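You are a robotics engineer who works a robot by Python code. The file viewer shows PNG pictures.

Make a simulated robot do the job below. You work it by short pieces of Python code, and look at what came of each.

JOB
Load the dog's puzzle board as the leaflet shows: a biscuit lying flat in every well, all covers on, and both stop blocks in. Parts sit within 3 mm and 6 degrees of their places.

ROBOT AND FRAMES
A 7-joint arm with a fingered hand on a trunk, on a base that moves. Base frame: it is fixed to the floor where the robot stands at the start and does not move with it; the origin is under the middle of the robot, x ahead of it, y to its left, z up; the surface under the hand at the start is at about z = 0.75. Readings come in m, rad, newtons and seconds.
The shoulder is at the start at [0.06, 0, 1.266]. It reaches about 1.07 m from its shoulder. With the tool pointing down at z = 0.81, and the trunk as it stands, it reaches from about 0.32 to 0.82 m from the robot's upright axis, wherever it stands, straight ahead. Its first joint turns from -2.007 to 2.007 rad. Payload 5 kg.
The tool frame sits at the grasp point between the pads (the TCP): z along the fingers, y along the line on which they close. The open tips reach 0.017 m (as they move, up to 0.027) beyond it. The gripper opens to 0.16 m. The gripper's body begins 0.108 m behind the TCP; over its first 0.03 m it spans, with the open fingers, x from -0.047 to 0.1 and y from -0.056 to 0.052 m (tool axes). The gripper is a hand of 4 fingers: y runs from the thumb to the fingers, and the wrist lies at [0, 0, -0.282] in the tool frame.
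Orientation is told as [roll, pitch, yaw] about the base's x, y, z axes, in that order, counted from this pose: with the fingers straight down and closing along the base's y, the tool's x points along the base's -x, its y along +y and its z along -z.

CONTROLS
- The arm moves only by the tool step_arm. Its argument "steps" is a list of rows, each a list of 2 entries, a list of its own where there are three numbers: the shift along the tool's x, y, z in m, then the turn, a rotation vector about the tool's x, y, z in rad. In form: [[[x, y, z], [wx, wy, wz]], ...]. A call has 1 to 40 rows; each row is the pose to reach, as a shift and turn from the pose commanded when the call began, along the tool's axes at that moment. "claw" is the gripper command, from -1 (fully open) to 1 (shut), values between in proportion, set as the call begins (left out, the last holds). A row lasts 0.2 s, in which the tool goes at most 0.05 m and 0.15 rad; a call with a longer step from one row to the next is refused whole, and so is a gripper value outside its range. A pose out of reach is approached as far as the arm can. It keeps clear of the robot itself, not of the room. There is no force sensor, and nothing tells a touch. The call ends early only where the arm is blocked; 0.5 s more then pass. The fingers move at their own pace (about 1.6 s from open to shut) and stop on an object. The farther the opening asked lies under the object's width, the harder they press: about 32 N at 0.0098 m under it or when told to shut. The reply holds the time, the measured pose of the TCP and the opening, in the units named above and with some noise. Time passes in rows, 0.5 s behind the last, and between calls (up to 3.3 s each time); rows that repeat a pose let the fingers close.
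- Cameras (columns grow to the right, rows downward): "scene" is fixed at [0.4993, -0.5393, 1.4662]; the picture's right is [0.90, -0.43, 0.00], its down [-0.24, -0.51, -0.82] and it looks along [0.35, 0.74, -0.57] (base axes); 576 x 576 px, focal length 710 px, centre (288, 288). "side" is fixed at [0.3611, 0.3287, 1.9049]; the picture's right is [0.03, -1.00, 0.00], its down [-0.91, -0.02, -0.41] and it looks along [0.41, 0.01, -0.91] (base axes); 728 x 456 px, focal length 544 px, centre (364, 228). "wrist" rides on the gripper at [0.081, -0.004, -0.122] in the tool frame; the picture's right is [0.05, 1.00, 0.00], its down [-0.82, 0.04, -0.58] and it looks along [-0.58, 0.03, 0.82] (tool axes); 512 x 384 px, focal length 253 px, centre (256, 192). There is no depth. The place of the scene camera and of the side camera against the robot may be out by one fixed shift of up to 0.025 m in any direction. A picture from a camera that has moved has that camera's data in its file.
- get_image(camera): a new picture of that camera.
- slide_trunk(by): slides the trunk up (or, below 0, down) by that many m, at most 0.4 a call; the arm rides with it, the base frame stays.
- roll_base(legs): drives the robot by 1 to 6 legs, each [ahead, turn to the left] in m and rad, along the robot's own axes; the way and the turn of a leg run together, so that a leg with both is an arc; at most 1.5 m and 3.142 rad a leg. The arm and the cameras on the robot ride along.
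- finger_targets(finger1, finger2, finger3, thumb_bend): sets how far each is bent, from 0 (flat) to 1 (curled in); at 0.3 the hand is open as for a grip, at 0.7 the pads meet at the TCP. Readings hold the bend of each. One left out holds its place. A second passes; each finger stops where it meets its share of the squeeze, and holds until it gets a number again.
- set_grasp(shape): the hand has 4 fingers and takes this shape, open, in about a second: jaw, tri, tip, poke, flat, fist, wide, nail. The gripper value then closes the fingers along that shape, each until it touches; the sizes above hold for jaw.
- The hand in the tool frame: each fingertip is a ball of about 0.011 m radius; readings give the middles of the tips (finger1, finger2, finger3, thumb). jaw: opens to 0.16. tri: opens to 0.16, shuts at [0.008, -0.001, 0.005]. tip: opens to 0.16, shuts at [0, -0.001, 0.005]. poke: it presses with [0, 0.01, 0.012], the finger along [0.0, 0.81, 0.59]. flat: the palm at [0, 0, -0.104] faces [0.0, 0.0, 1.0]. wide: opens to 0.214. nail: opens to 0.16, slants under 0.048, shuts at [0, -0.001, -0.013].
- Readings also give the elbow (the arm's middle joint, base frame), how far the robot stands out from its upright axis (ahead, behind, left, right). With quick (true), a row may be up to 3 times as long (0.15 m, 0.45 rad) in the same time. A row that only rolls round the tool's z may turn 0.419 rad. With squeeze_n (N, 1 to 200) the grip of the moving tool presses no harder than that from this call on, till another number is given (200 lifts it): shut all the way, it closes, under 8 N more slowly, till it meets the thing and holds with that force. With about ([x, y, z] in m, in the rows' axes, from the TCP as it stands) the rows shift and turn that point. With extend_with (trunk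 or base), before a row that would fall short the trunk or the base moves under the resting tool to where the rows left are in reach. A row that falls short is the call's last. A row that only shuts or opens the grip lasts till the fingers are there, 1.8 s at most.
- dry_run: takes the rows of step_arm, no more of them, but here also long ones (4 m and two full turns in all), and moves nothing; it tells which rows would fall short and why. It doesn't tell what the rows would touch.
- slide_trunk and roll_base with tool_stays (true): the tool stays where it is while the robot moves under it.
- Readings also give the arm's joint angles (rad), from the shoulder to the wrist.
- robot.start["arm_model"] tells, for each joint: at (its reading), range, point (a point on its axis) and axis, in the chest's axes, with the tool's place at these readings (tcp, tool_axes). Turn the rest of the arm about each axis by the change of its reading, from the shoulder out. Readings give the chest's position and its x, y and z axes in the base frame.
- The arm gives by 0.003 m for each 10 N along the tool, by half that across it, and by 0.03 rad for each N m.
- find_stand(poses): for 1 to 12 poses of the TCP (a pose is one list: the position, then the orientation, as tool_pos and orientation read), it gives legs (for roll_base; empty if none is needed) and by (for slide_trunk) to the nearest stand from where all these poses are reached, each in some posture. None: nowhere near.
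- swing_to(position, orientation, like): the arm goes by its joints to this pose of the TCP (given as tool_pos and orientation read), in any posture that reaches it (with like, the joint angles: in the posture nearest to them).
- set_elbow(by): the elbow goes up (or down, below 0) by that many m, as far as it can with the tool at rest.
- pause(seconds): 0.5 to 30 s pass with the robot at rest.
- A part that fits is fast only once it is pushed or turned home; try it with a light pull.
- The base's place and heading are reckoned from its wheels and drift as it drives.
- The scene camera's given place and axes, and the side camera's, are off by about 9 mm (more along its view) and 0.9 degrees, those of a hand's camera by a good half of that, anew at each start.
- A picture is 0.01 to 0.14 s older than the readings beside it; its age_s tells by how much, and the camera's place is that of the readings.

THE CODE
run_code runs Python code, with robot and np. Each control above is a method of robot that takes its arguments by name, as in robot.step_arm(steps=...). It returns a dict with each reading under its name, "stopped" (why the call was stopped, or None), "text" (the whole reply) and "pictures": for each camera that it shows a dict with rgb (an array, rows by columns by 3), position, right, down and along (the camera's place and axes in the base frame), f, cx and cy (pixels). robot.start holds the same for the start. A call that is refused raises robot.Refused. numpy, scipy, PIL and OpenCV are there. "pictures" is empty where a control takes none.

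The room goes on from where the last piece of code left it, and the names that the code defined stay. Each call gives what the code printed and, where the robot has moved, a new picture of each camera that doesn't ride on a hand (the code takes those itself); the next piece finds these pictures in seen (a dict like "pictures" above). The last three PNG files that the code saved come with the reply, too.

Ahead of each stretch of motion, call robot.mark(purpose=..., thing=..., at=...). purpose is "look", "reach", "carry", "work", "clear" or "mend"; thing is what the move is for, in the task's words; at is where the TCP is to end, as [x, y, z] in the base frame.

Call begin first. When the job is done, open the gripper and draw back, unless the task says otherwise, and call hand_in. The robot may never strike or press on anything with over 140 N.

Request:
begin()

```text
The code runs in /workdir/runs/start0.
clock: 0.0
tool_pos: [0.4782, -0.2208, 1.0793]
orientation: [-0.001, 0.001, 0.001]
gripper_width: 0.1598
shape: jaw
bend: [0.3, 0.3, 0.3, 0.3]
fingertips: [[0.0295, 0.0898, 0.0072], [0.0001, 0.0895, 0.0064], [-0.0302, 0.0901, 0.0074], [0.0, -0.0921, 0.0037]]
joint angles: [0.216, 0.365, -0.312, 2.023, -0.082, 0.906, -2.431]
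elbow: [0.2258, -0.0491, 1.6165]
trunk travel left (down, up): [-0.875, 0.115]
robot x, y, heading: [0.0039, 0.0026, 0.0]
stands out: [0.544, 0.302, 0.345, 0.345]
chest position: [-0.0001, -0.0006, 1.2661]
chest axes: [[1.0, 0.0, 0.0], [0.0, 1.0, 0.0], [0.0, 0.0, 1.0]]
at 0 s; pictures: scene, side
```

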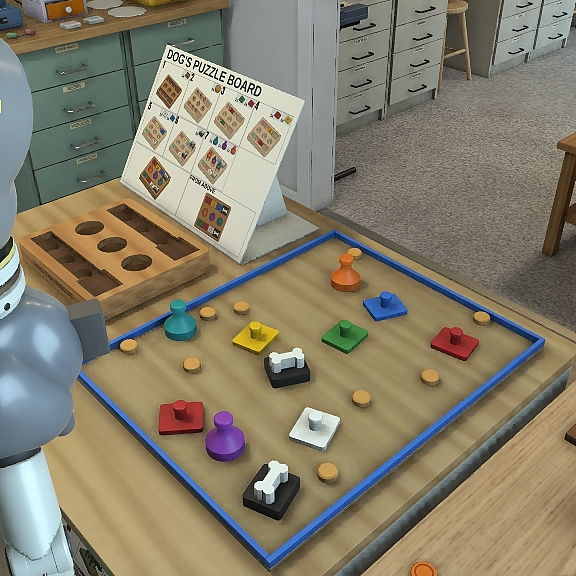

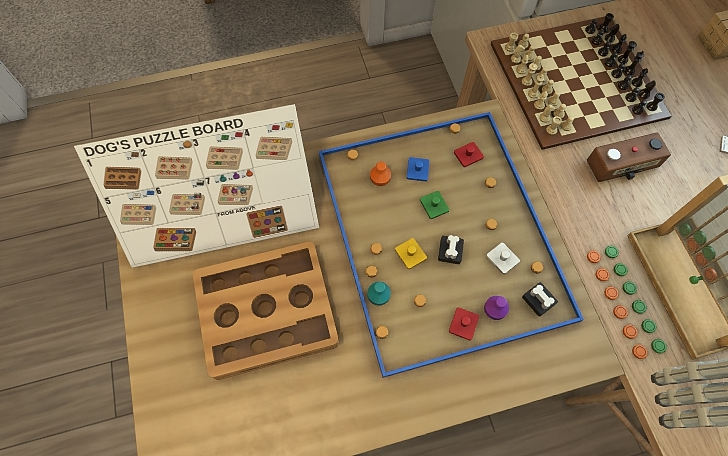

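```python
import numpy as np, cv2, json
from PIL import Image
print(robot.start.keys())
for k,v in robot.start.items():
    if k not in('pictures',): print(k, v)
for k,p in robot.start['pictures'].items():
    print(k,{a:b for a,b in p.items() if a!='rgb'})
def crop(rgb,x0,y0,x1,y1,s,name):
    im=Image.fromarray(rgb).crop((x0,y0,x1,y1)).resize((int((x1-x0)*s),int((y1-y0)*s)),Image.LANCZOS); im.save(name)
P=robot.start['pictures']
crop(P['scene']['rgb'],110,30,320,280,5,'a.png')
crop(P['side']['rgb'],60,90,340,280,5,'b.png')
w=robot.get_image(camera='wrist')
print(w['text'])
Image.fromarray(w['pictures']['wrist']['rgb']).save('c.png')
```

```text
dict_keys(['stopped', 'text', 'clock', 'tool_pos', 'orientation', 'gripper_width', 'shape', 'bend', 'fingertips', 'joint angles', 'elbow', 'trunk travel left (down, up)', 'robot x, y, heading', 'stands out', 'chest position', 'chest axes', 'pictures', 'arm_model'])
stopped None
text clock: 0.0
tool_pos: [0.4782, -0.2208, 1.0793]
orientation: [-0.001, 0.001, 0.001]
gripper_width: 0.1598
shape: jaw
bend: [0.3, 0.3, 0.3, 0.3]
fingertips: [[0.0295, 0.0898, 0.0072], [0.0001, 0.0895, 0.0064], [-0.0302, 0.0901, 0.0074], [0.0, -0.0921, 0.0037]]
joint angles: [0.216, 0.365, -0.312, 2.023, -0.082, 0.906, -2.431]
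elbow: [0.2258, -0.0491, 1.6165]
trunk travel left (down, up): [-0.875, 0.115]
robot x, y, heading: [0.0039, 0.0026, 0.0]
stands out: [0.544, 0.302, 0.345, 0.345]
chest position: [-0.0001, -0.0006, 1.2661]
chest axes: [[1.0, 0.0, 0.0], [0.0, 1.0, 0.0], [0.0, 0.0, 1.0]]
clock 0.0
tool_pos [0.4782, -0.2208, 1.0793]
orientation [-0.001, 0.001, 0.001]
gripper_width 0.1598
shape jaw
bend [0.3, 0.3, 0.3, 0.3]
fingertips [[0.0295, 0.0898, 0.0072], [0.0001, 0.0895, 0.0064], [-0.0302, 0.0901, 0.0074], [0.0, -0.0921, 0.0037]]
joint angles [0.216, 0.365, -0.312, 2.023, -0.082, 0.906, -2.431]
elbow [0.2258, -0.0491, 1.6165]
trunk travel left (down, up) [-0.875, 0.115]
robot x, y, heading [0.0039, 0.0026, 0.0]
stands out [0.544, 0.302, 0.345, 0.345]
chest position [-0.0001, -0.0006, 1.2661]
chest axes [[1.0, 0.0, 0.0], [0.0, 1.0, 0.0], [0.0, 0.0, 1.0]]
arm_model {'at': [0.2159, 0.36408, -0.31241, 2.02231, -0.08238, 0.906, -2.43037], 'range': [[-1.95477, 1.95477], [-0.31416, 2.70526], [-2.56563, 2.56563], [0.03491, 2.56563], [-2.86234, 2.86234], [-2.86234, 2.86234], [-3.00197, 3.00197]], 'point': [[0.0599, 0.0, -0.0999], [0.0599, 0.0, 0.0001], [0.1003, -0.0089, 0.1085], [0.2262, -0.0489, 0.3482], [0.3242, -0.1114, 0.286], [0.4768, -0.2205, 0.0955], [0.4768, -0.2205, 0.0255]], 'axis': [[0.0, 0.0, -1.0], [0.2142, 0.9768, 0.0], [0.3478, -0.0763, 0.9345], [0.4843, 0.868, -0.1094], [0.5706, -0.4082, -0.7126], [0.6561, 0.5651, -0.5002], [0.0001, -0.0002, -1.0]], 'slides': [False, False, False, False, False, False, False], 'tcp': [0.4768, -0.2206, -0.1863], 'tool_axes': [[-1.0, 0.0, -0.0001], [0.0, 1.0, -0.0002], [0.0001, -0.0002, -1.0]]}
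scene {'position': array([ 0.4993, -0.5393,  1.4662]), 'right': array([ 0.9045, -0.4266,  0.    ]), 'down': array([-0.2429, -0.5149, -0.8221]), 'along': array([ 0.3507,  0.7436, -0.5693]), 'f': 709.7, 'cx': 288.0, 'cy': 288.0, 'age_s': 0.092}
wrist {'position': array([ 0.3946, -0.2256,  1.2015]), 'right': array([-5.120e-02,  9.987e-01,  5.000e-04]), 'down': array([0.8161, 0.0415, 0.5765]), 'along': array([ 0.5757,  0.03  , -0.8171]), 'f': 253.2, 'cx': 256.0, 'cy': 192.0, 'age_s': 0.112}
side {'position': array([0.3611, 0.3287, 1.9049]), 'right': array([ 0.0254, -0.9997,  0.    ]), 'down': array([-0.9106, -0.0232, -0.4126]), 'along': array([ 0.4125,  0.0105, -0.9109]), 'f': 544.3, 'cx': 364.0, 'cy': 228.0, 'age_s': 0.107}
taken
at 0 s; pictures: a.png, b.png, c.png
```

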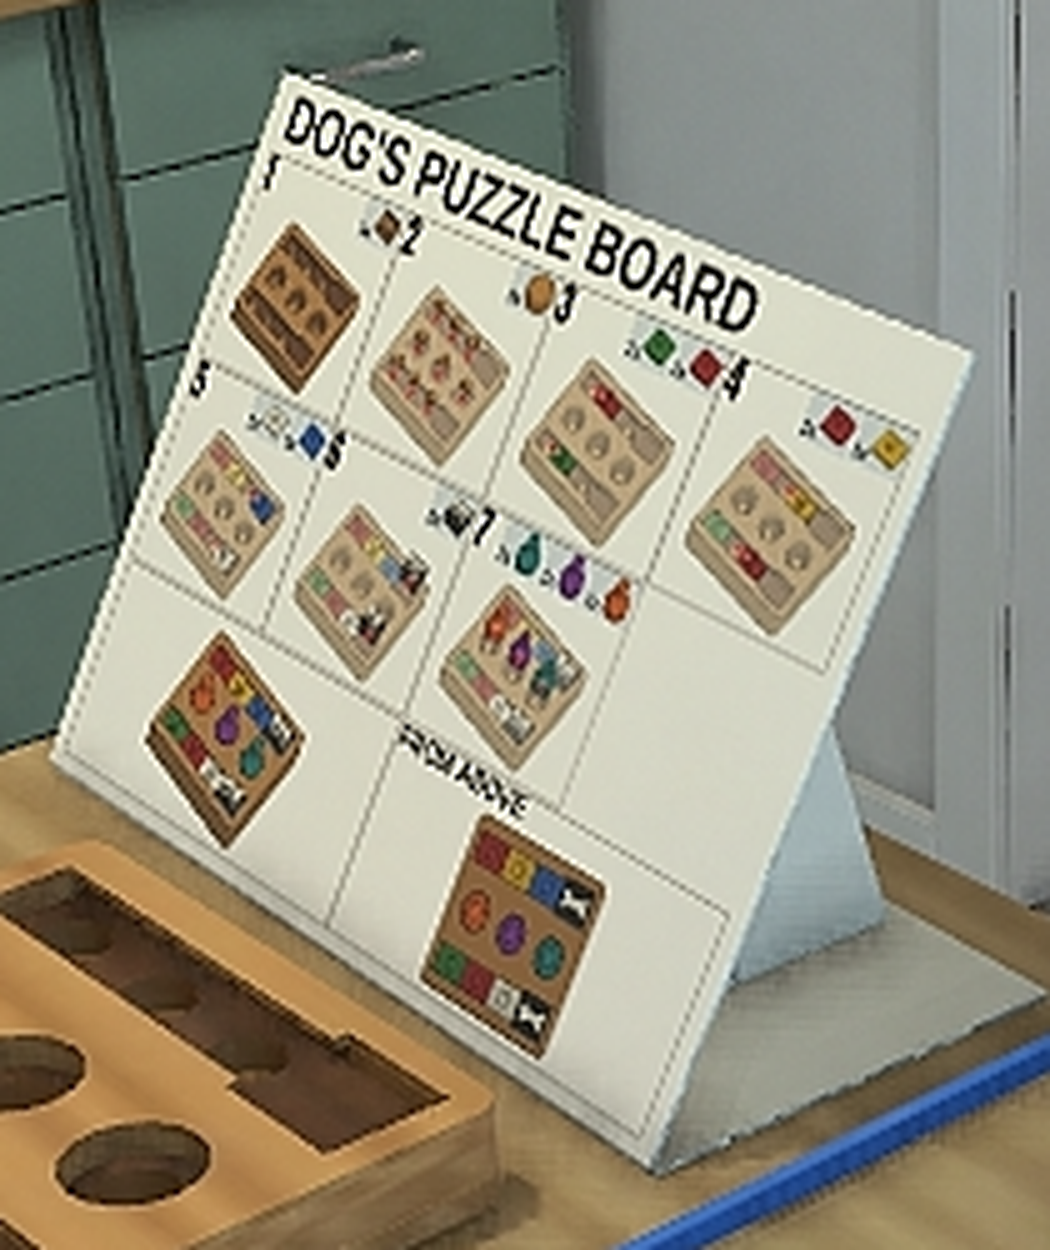

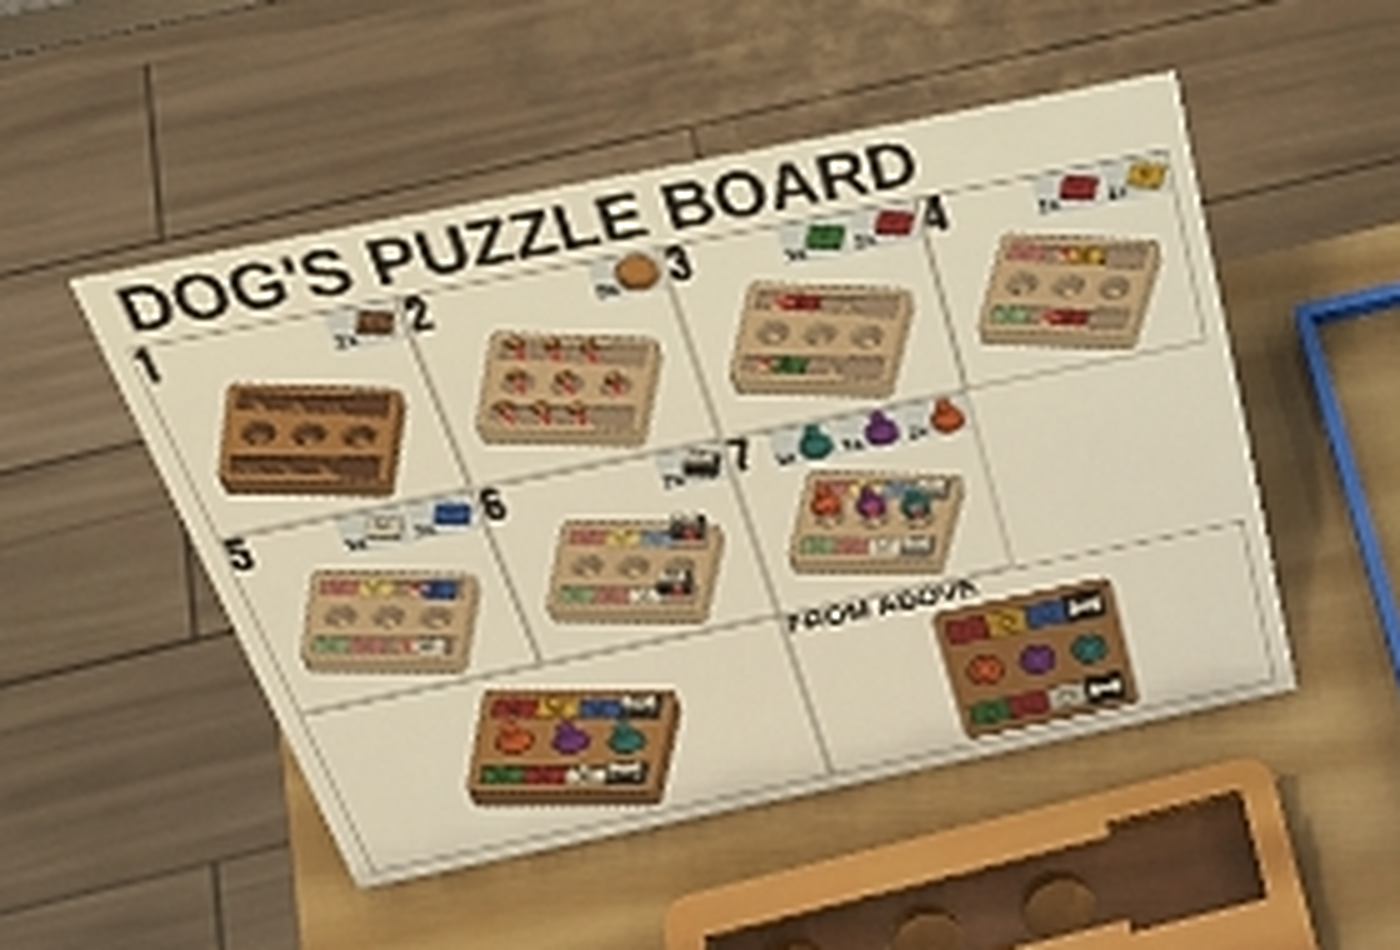

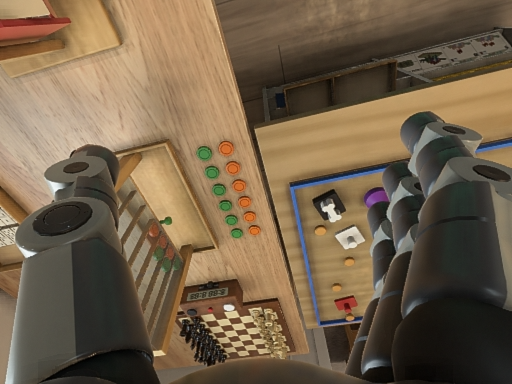

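```python
def grab(cam,n=1):
    ims=[];p=None
    for i in range(n):
        r=robot.get_image(camera=cam); p=r['pictures'][cam]; ims.append(p['rgb'].astype(np.float32))
    p=dict(p); p['rgb']=np.clip(np.mean(ims,0)+.5,0,255).astype(np.uint8); p['ims']=ims
    return p
S0=grab('scene',10); D0=grab('side',10); W0=grab('wrist',6)
print(np.std(S0['ims'],0).mean(),np.std(D0['ims'],0).mean(),np.std(W0['ims'],0).mean())
print(robot.get_image(camera='side').keys())
crop(S0['rgb'],10,185,230,325,6,'a.png')
crop(D0['rgb'],180,230,350,390,7,'b.png')
crop(D0['rgb'],310,100,600,385,4.5,'c.png')
```

```text
0.7069166 0.7057542 5.794398
dict_keys(['stopped', 'text', 'taken', 'pictures'])
at 0 s; pictures: a.png, b.png, c.png
```

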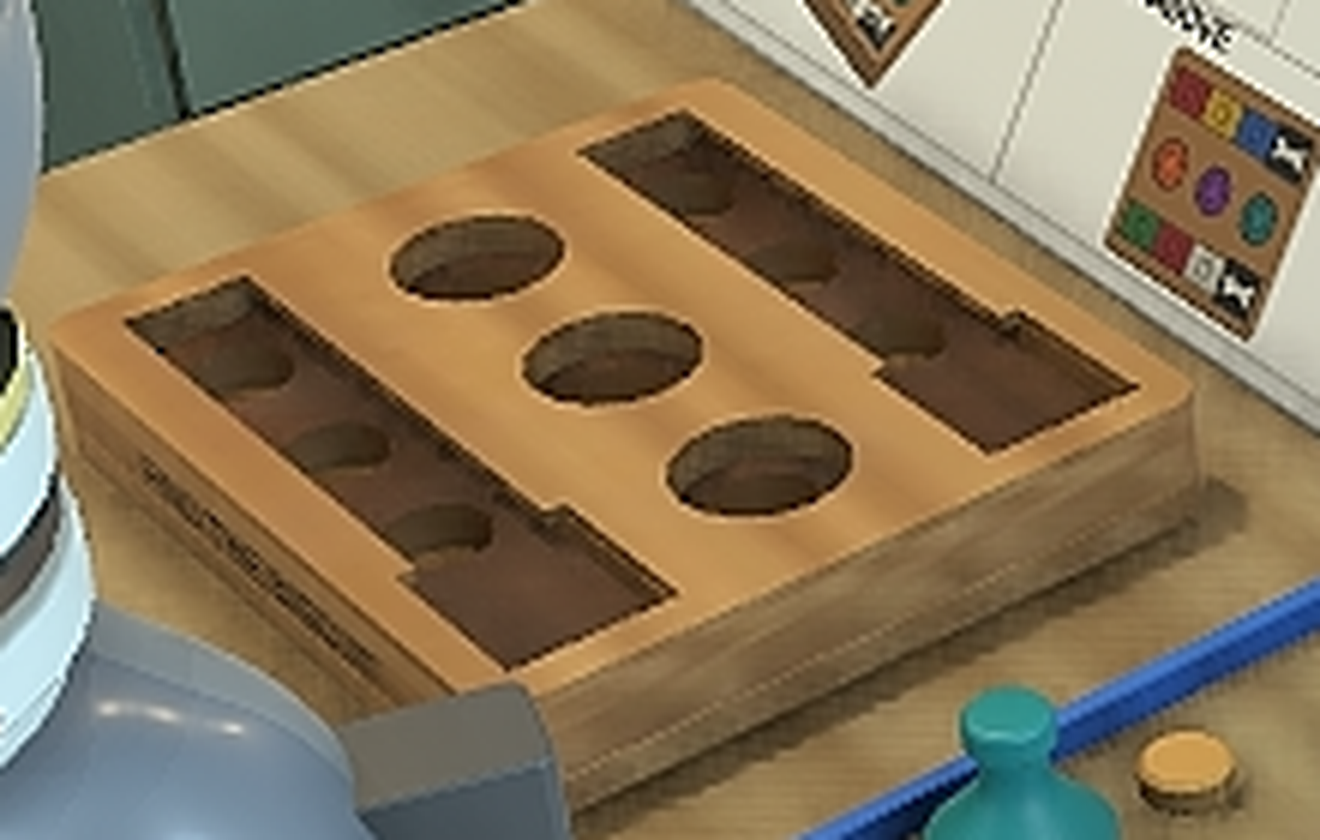

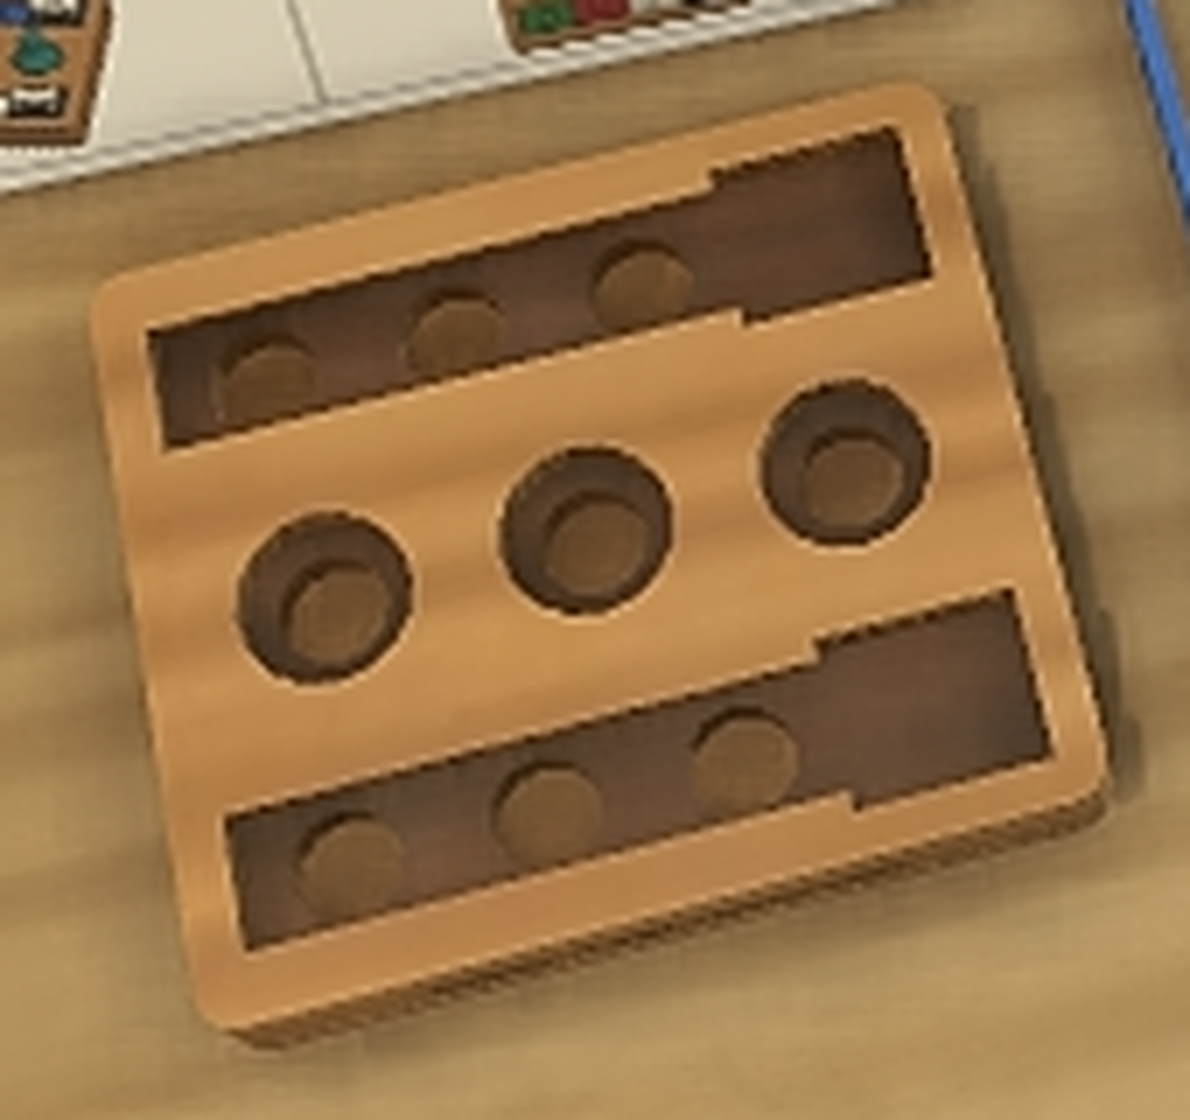

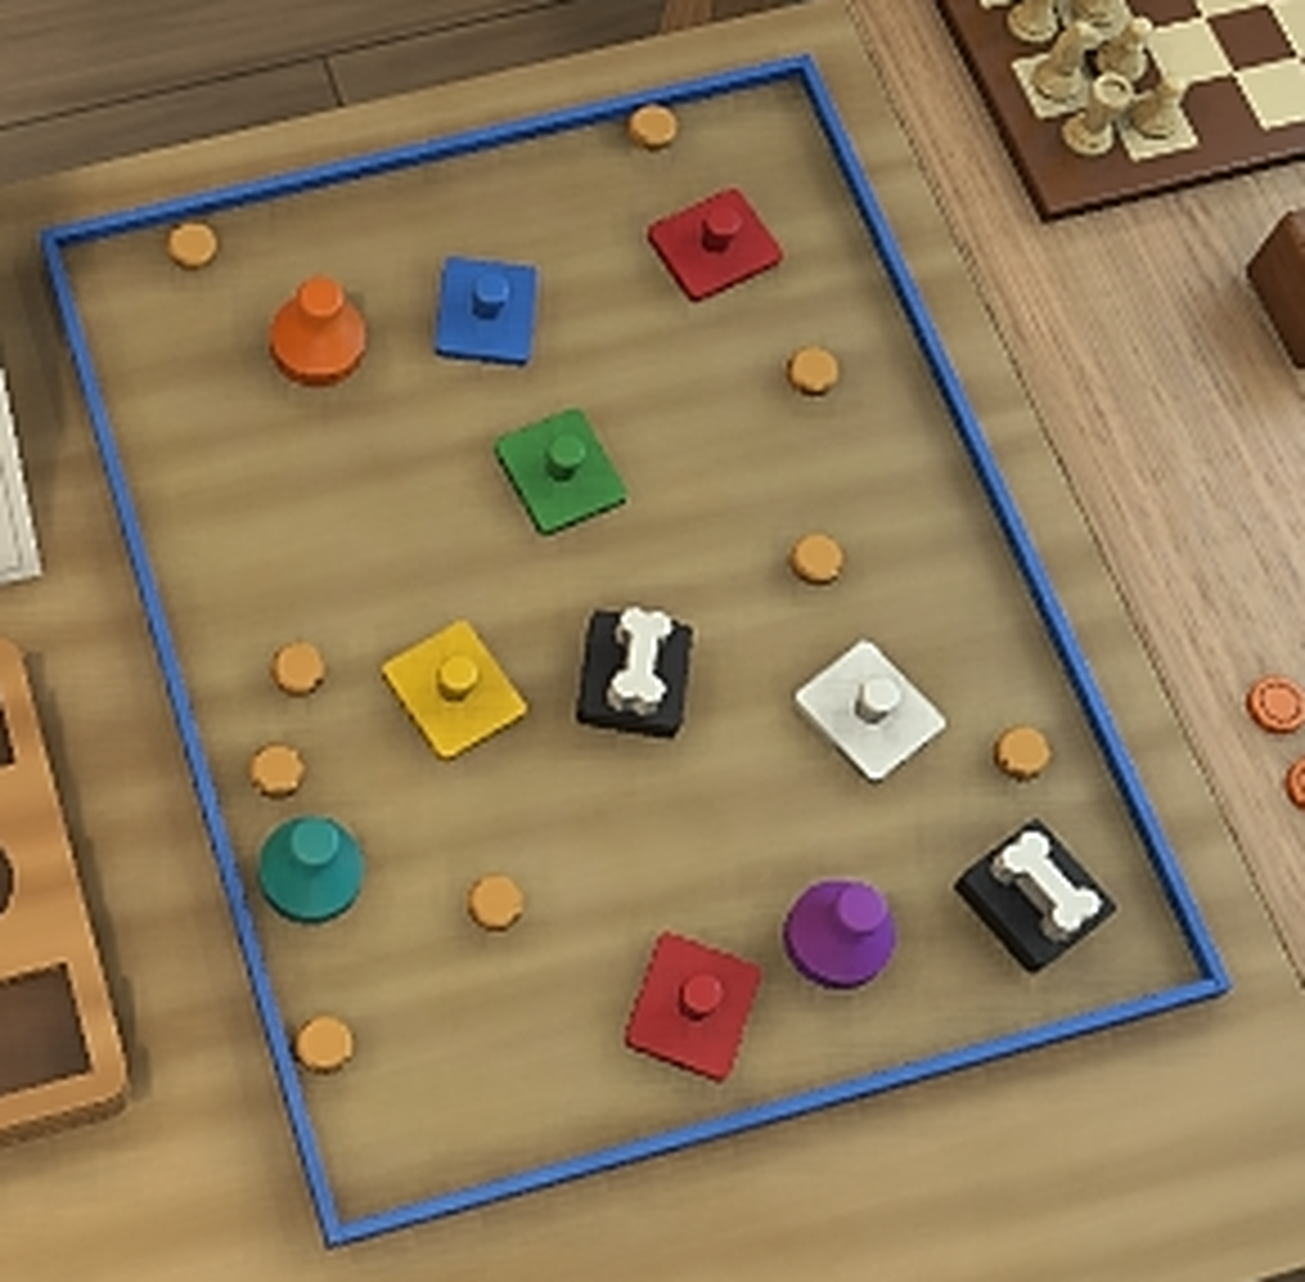

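```python
def ray(p,u,v):
    d=p['along']+p['right']*(u-p['cx'])/p['f']+p['down']*(v-p['cy'])/p['f']; return d/np.linalg.norm(d)
def onz(p,u,v,z):
    d=ray(p,u,v); return p['position']+d*(z-p['position'][2])/d[2]
def proj(p,X):
    X=np.asarray(X,float)-p['position']; z=X@p['along']
    return np.stack([p['cx']+p['f']*(X@p['right'])/z,p['cy']+p['f']*(X@p['down'])/z],-1)
def tri(obs):
    A=np.zeros((3,3));b=np.zeros(3)
    for p,u,v in obs:
        d=ray(p,u,v);M=np.eye(3)-np.outer(d,d);A+=M;b+=M@p['position']
    X=np.linalg.solve(A,b); return X,[np.round(proj(p,X)-[u,v],1) for p,u,v in obs]
pairs={'b1':((355,252),(352.5,154.5)),'b2':((482,317),(455,128)),'b3':((430,376),(490.7,182)),'b4':((361,397.5),(491.7,224)),'b5':((328,471),(537.3,267)),
'b6':((241,307),(376.5,248.3)),'b7':((208,312.5),(371.5,271)),'b8':((192,364),(420.3,300.3)),'b9':((128.5,345.5),(382,331.7)),
'trayFL':((335,232),(321,152.5)),'trayFR':((543,340),(489,113.5)),'trayNR':((269,564),(581,319))}
for k,(a,b) in pairs.items():
    X,e=tri([(S0,*a),(D0,*b)]); print(k,np.round(X,4),e)
# leaflet rectified
def rect(p,q,name):
    H=cv2.getPerspectiveTransform(np.float32(q),np.float32([[0,0],[1400,0],[1400,1050],[0,1050]]))
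    Image.fromarray(cv2.warpPerspective(p['rgb'],H,(1400,1050),flags=cv2.INTER_CUBIC)).save(name)
rect(S0,[[110+285/5,30+70/5],[110+975/5,30+350/5],[110+650/5,30+1168/5],[110+50/5,30+755/5]],'a.png')
rect(D0,[[60+70/5,90+280/5],[60+1175/5,90+70/5],[60+1297/5,90+688/5],[60+358/5,90+888/5]],'b.png')
crop(S0['rgb'],100,230,550,540,3,'c.png')
```

```text
b1 [1.0554 0.3728 0.8044] [array([-2.4,  1.6]), array([ 0.3, -2.1])]
b2 [1.1392 0.1258 0.8021] [array([-3.1,  2.1]), array([ 0.5, -2.3])]
b3 [0.9916 0.0495 0.7995] [array([-2.9,  1.8]), array([ 0.4, -2. ])]
b4 [0.8843 0.0549 0.7979] [array([-2.7,  1.7]), array([ 0.2, -1.9])]
b5 [ 0.7851 -0.037   0.796 ] [array([-3.3,  2. ]), array([ 0.1, -2.2])]
b6 [0.8161 0.3127 0.8007] [array([-1.6,  0.9]), array([ 0.1, -1.3])]
b7 [0.7639 0.3226 0.7995] [array([-1.8,  1. ]), array([ 0.1, -1.5])]
b8 [0.7017 0.2185 0.7976] [array([-2. ,  1.1]), array([ 0. , -1.5])]
b9 [0.6315 0.2986 0.7978] [array([-1.3,  0.6]), array([-0., -1.])]
trayFL [1.0568 0.4477 0.8059] [array([-1.8,  1.2]), array([ 0.2, -1.7])]
trayFR [1.1834 0.0403 0.8036] [array([-3.5,  2.2]), array([ 0.7, -2.4])]
trayNR [ 0.6724 -0.1177  0.7896] [array([-2.8,  1.7]), array([-0.1, -1.6])]
at 0 s; pictures: a.png, b.png, c.png
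```

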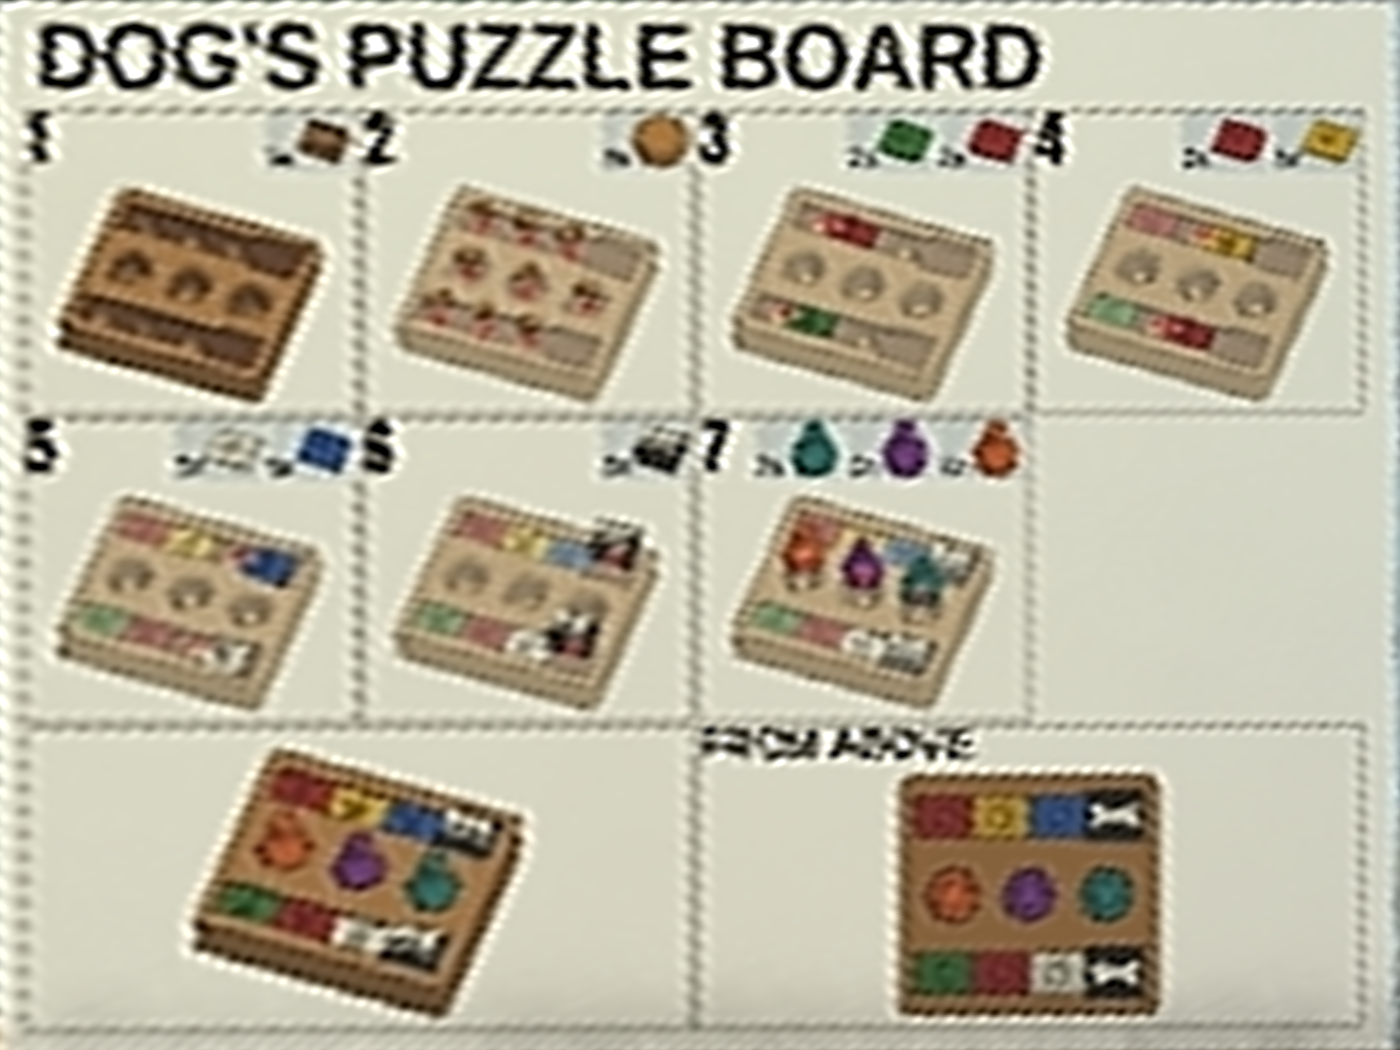

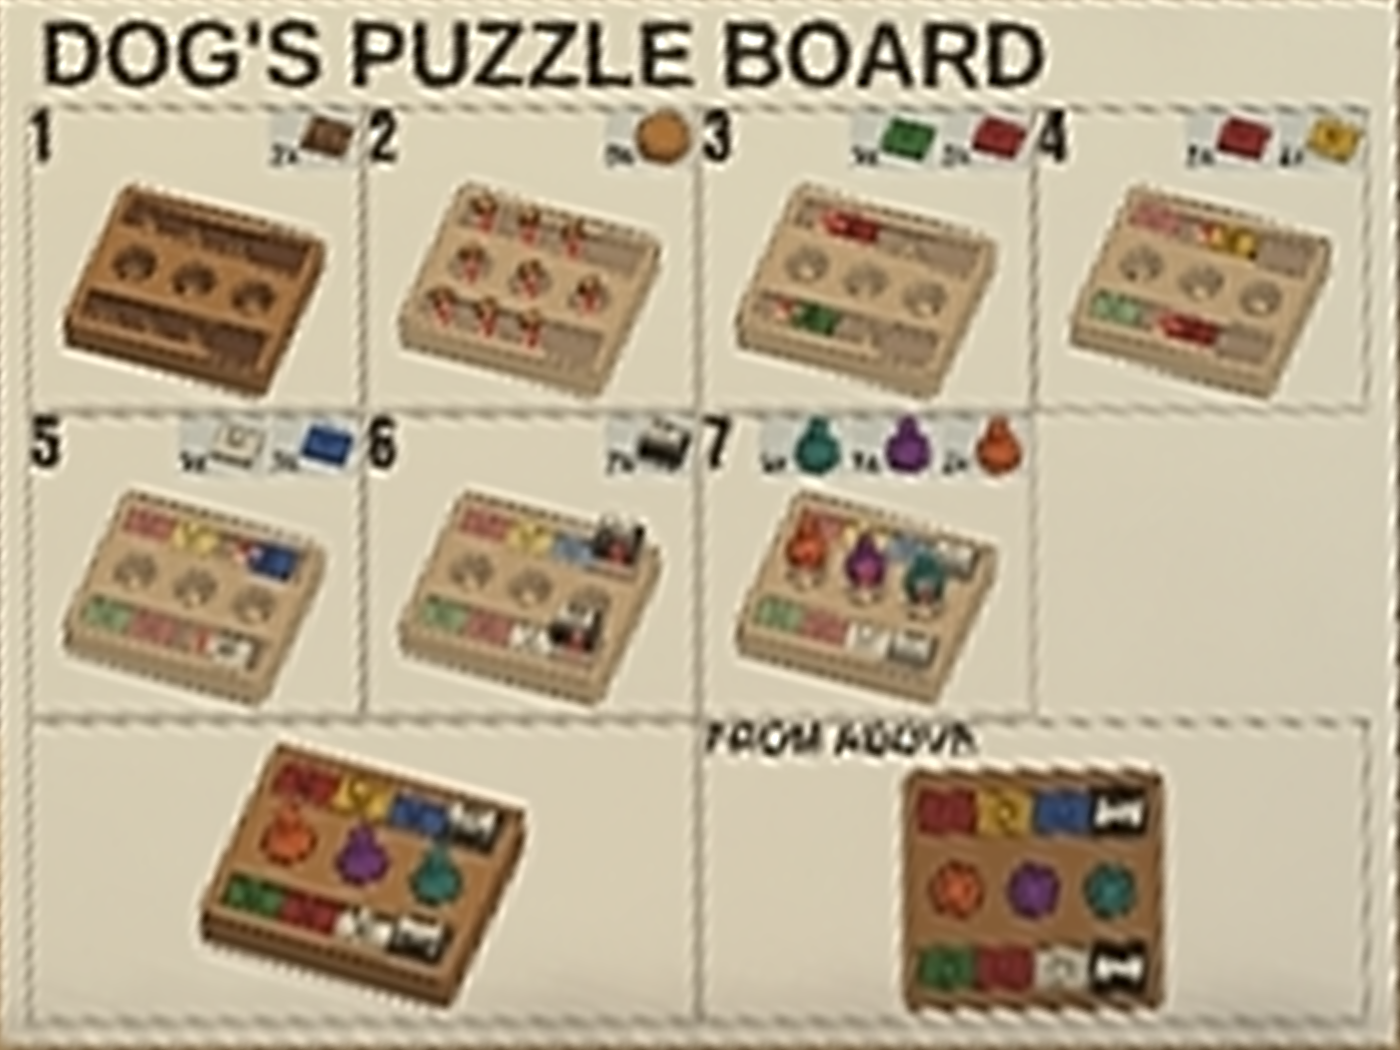

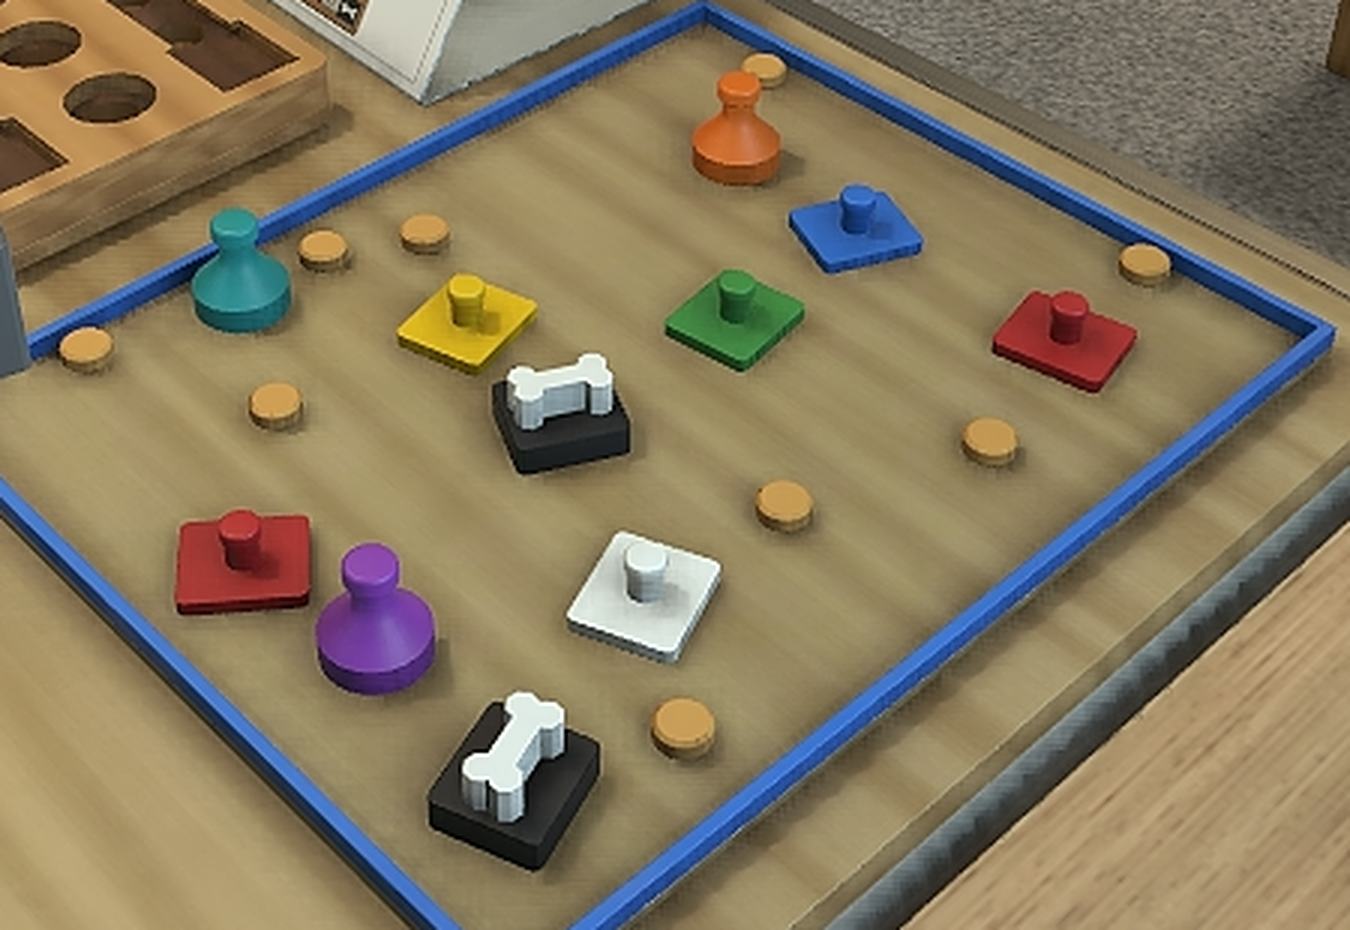

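```python
from PIL import ImageDraw
def zoom(rgb,x0,y0,x1,y1,s,name,pts=None,step=10,lines=None):
    im=Image.fromarray(rgb).crop((x0,y0,x1,y1)).resize((int((x1-x0)*s),int((y1-y0)*s)),Image.BICUBIC)
    d=ImageDraw.Draw(im)
    if step:
        for x in range((x0//step+1)*step,x1,step):
            d.line([((x-x0)*s,0),((x-x0)*s,8)],fill=(255,255,0)); d.text(((x-x0)*s+2,8),str(x),fill=(255,255,0))
        for y in range((y0//step+1)*step,y1,step):
            d.line([(0,(y-y0)*s),(8,(y-y0)*s)],fill=(255,255,0)); d.text((10,(y-y0)*s-5),str(y),fill=(255,255,0))
    if pts is not None:
        for u,v in pts:
            a,b=(u-x0)*s,(v-y0)*s; d.line([(a-5,b),(a+5,b)],fill=(255,0,255)); d.line([(a,b-5),(a,b+5)],fill=(255,0,255))
    if lines is not None:
        for L in lines:
            d.line([((u-x0)*s,(v-y0)*s) for u,v in L],fill=(0,255,255))
    if name: im.save(name)
    return im
zoom(W0['rgb'],180,110,420,350,5,'a.png')
zoom(D0['rgb'],570,230,728,456,6,'b.png')
zoom(W0['rgb'],0,0,512,384,2.5,'c.png',step=50)
```

```text
at 0 s; pictures: a.png, b.png, c.png
```

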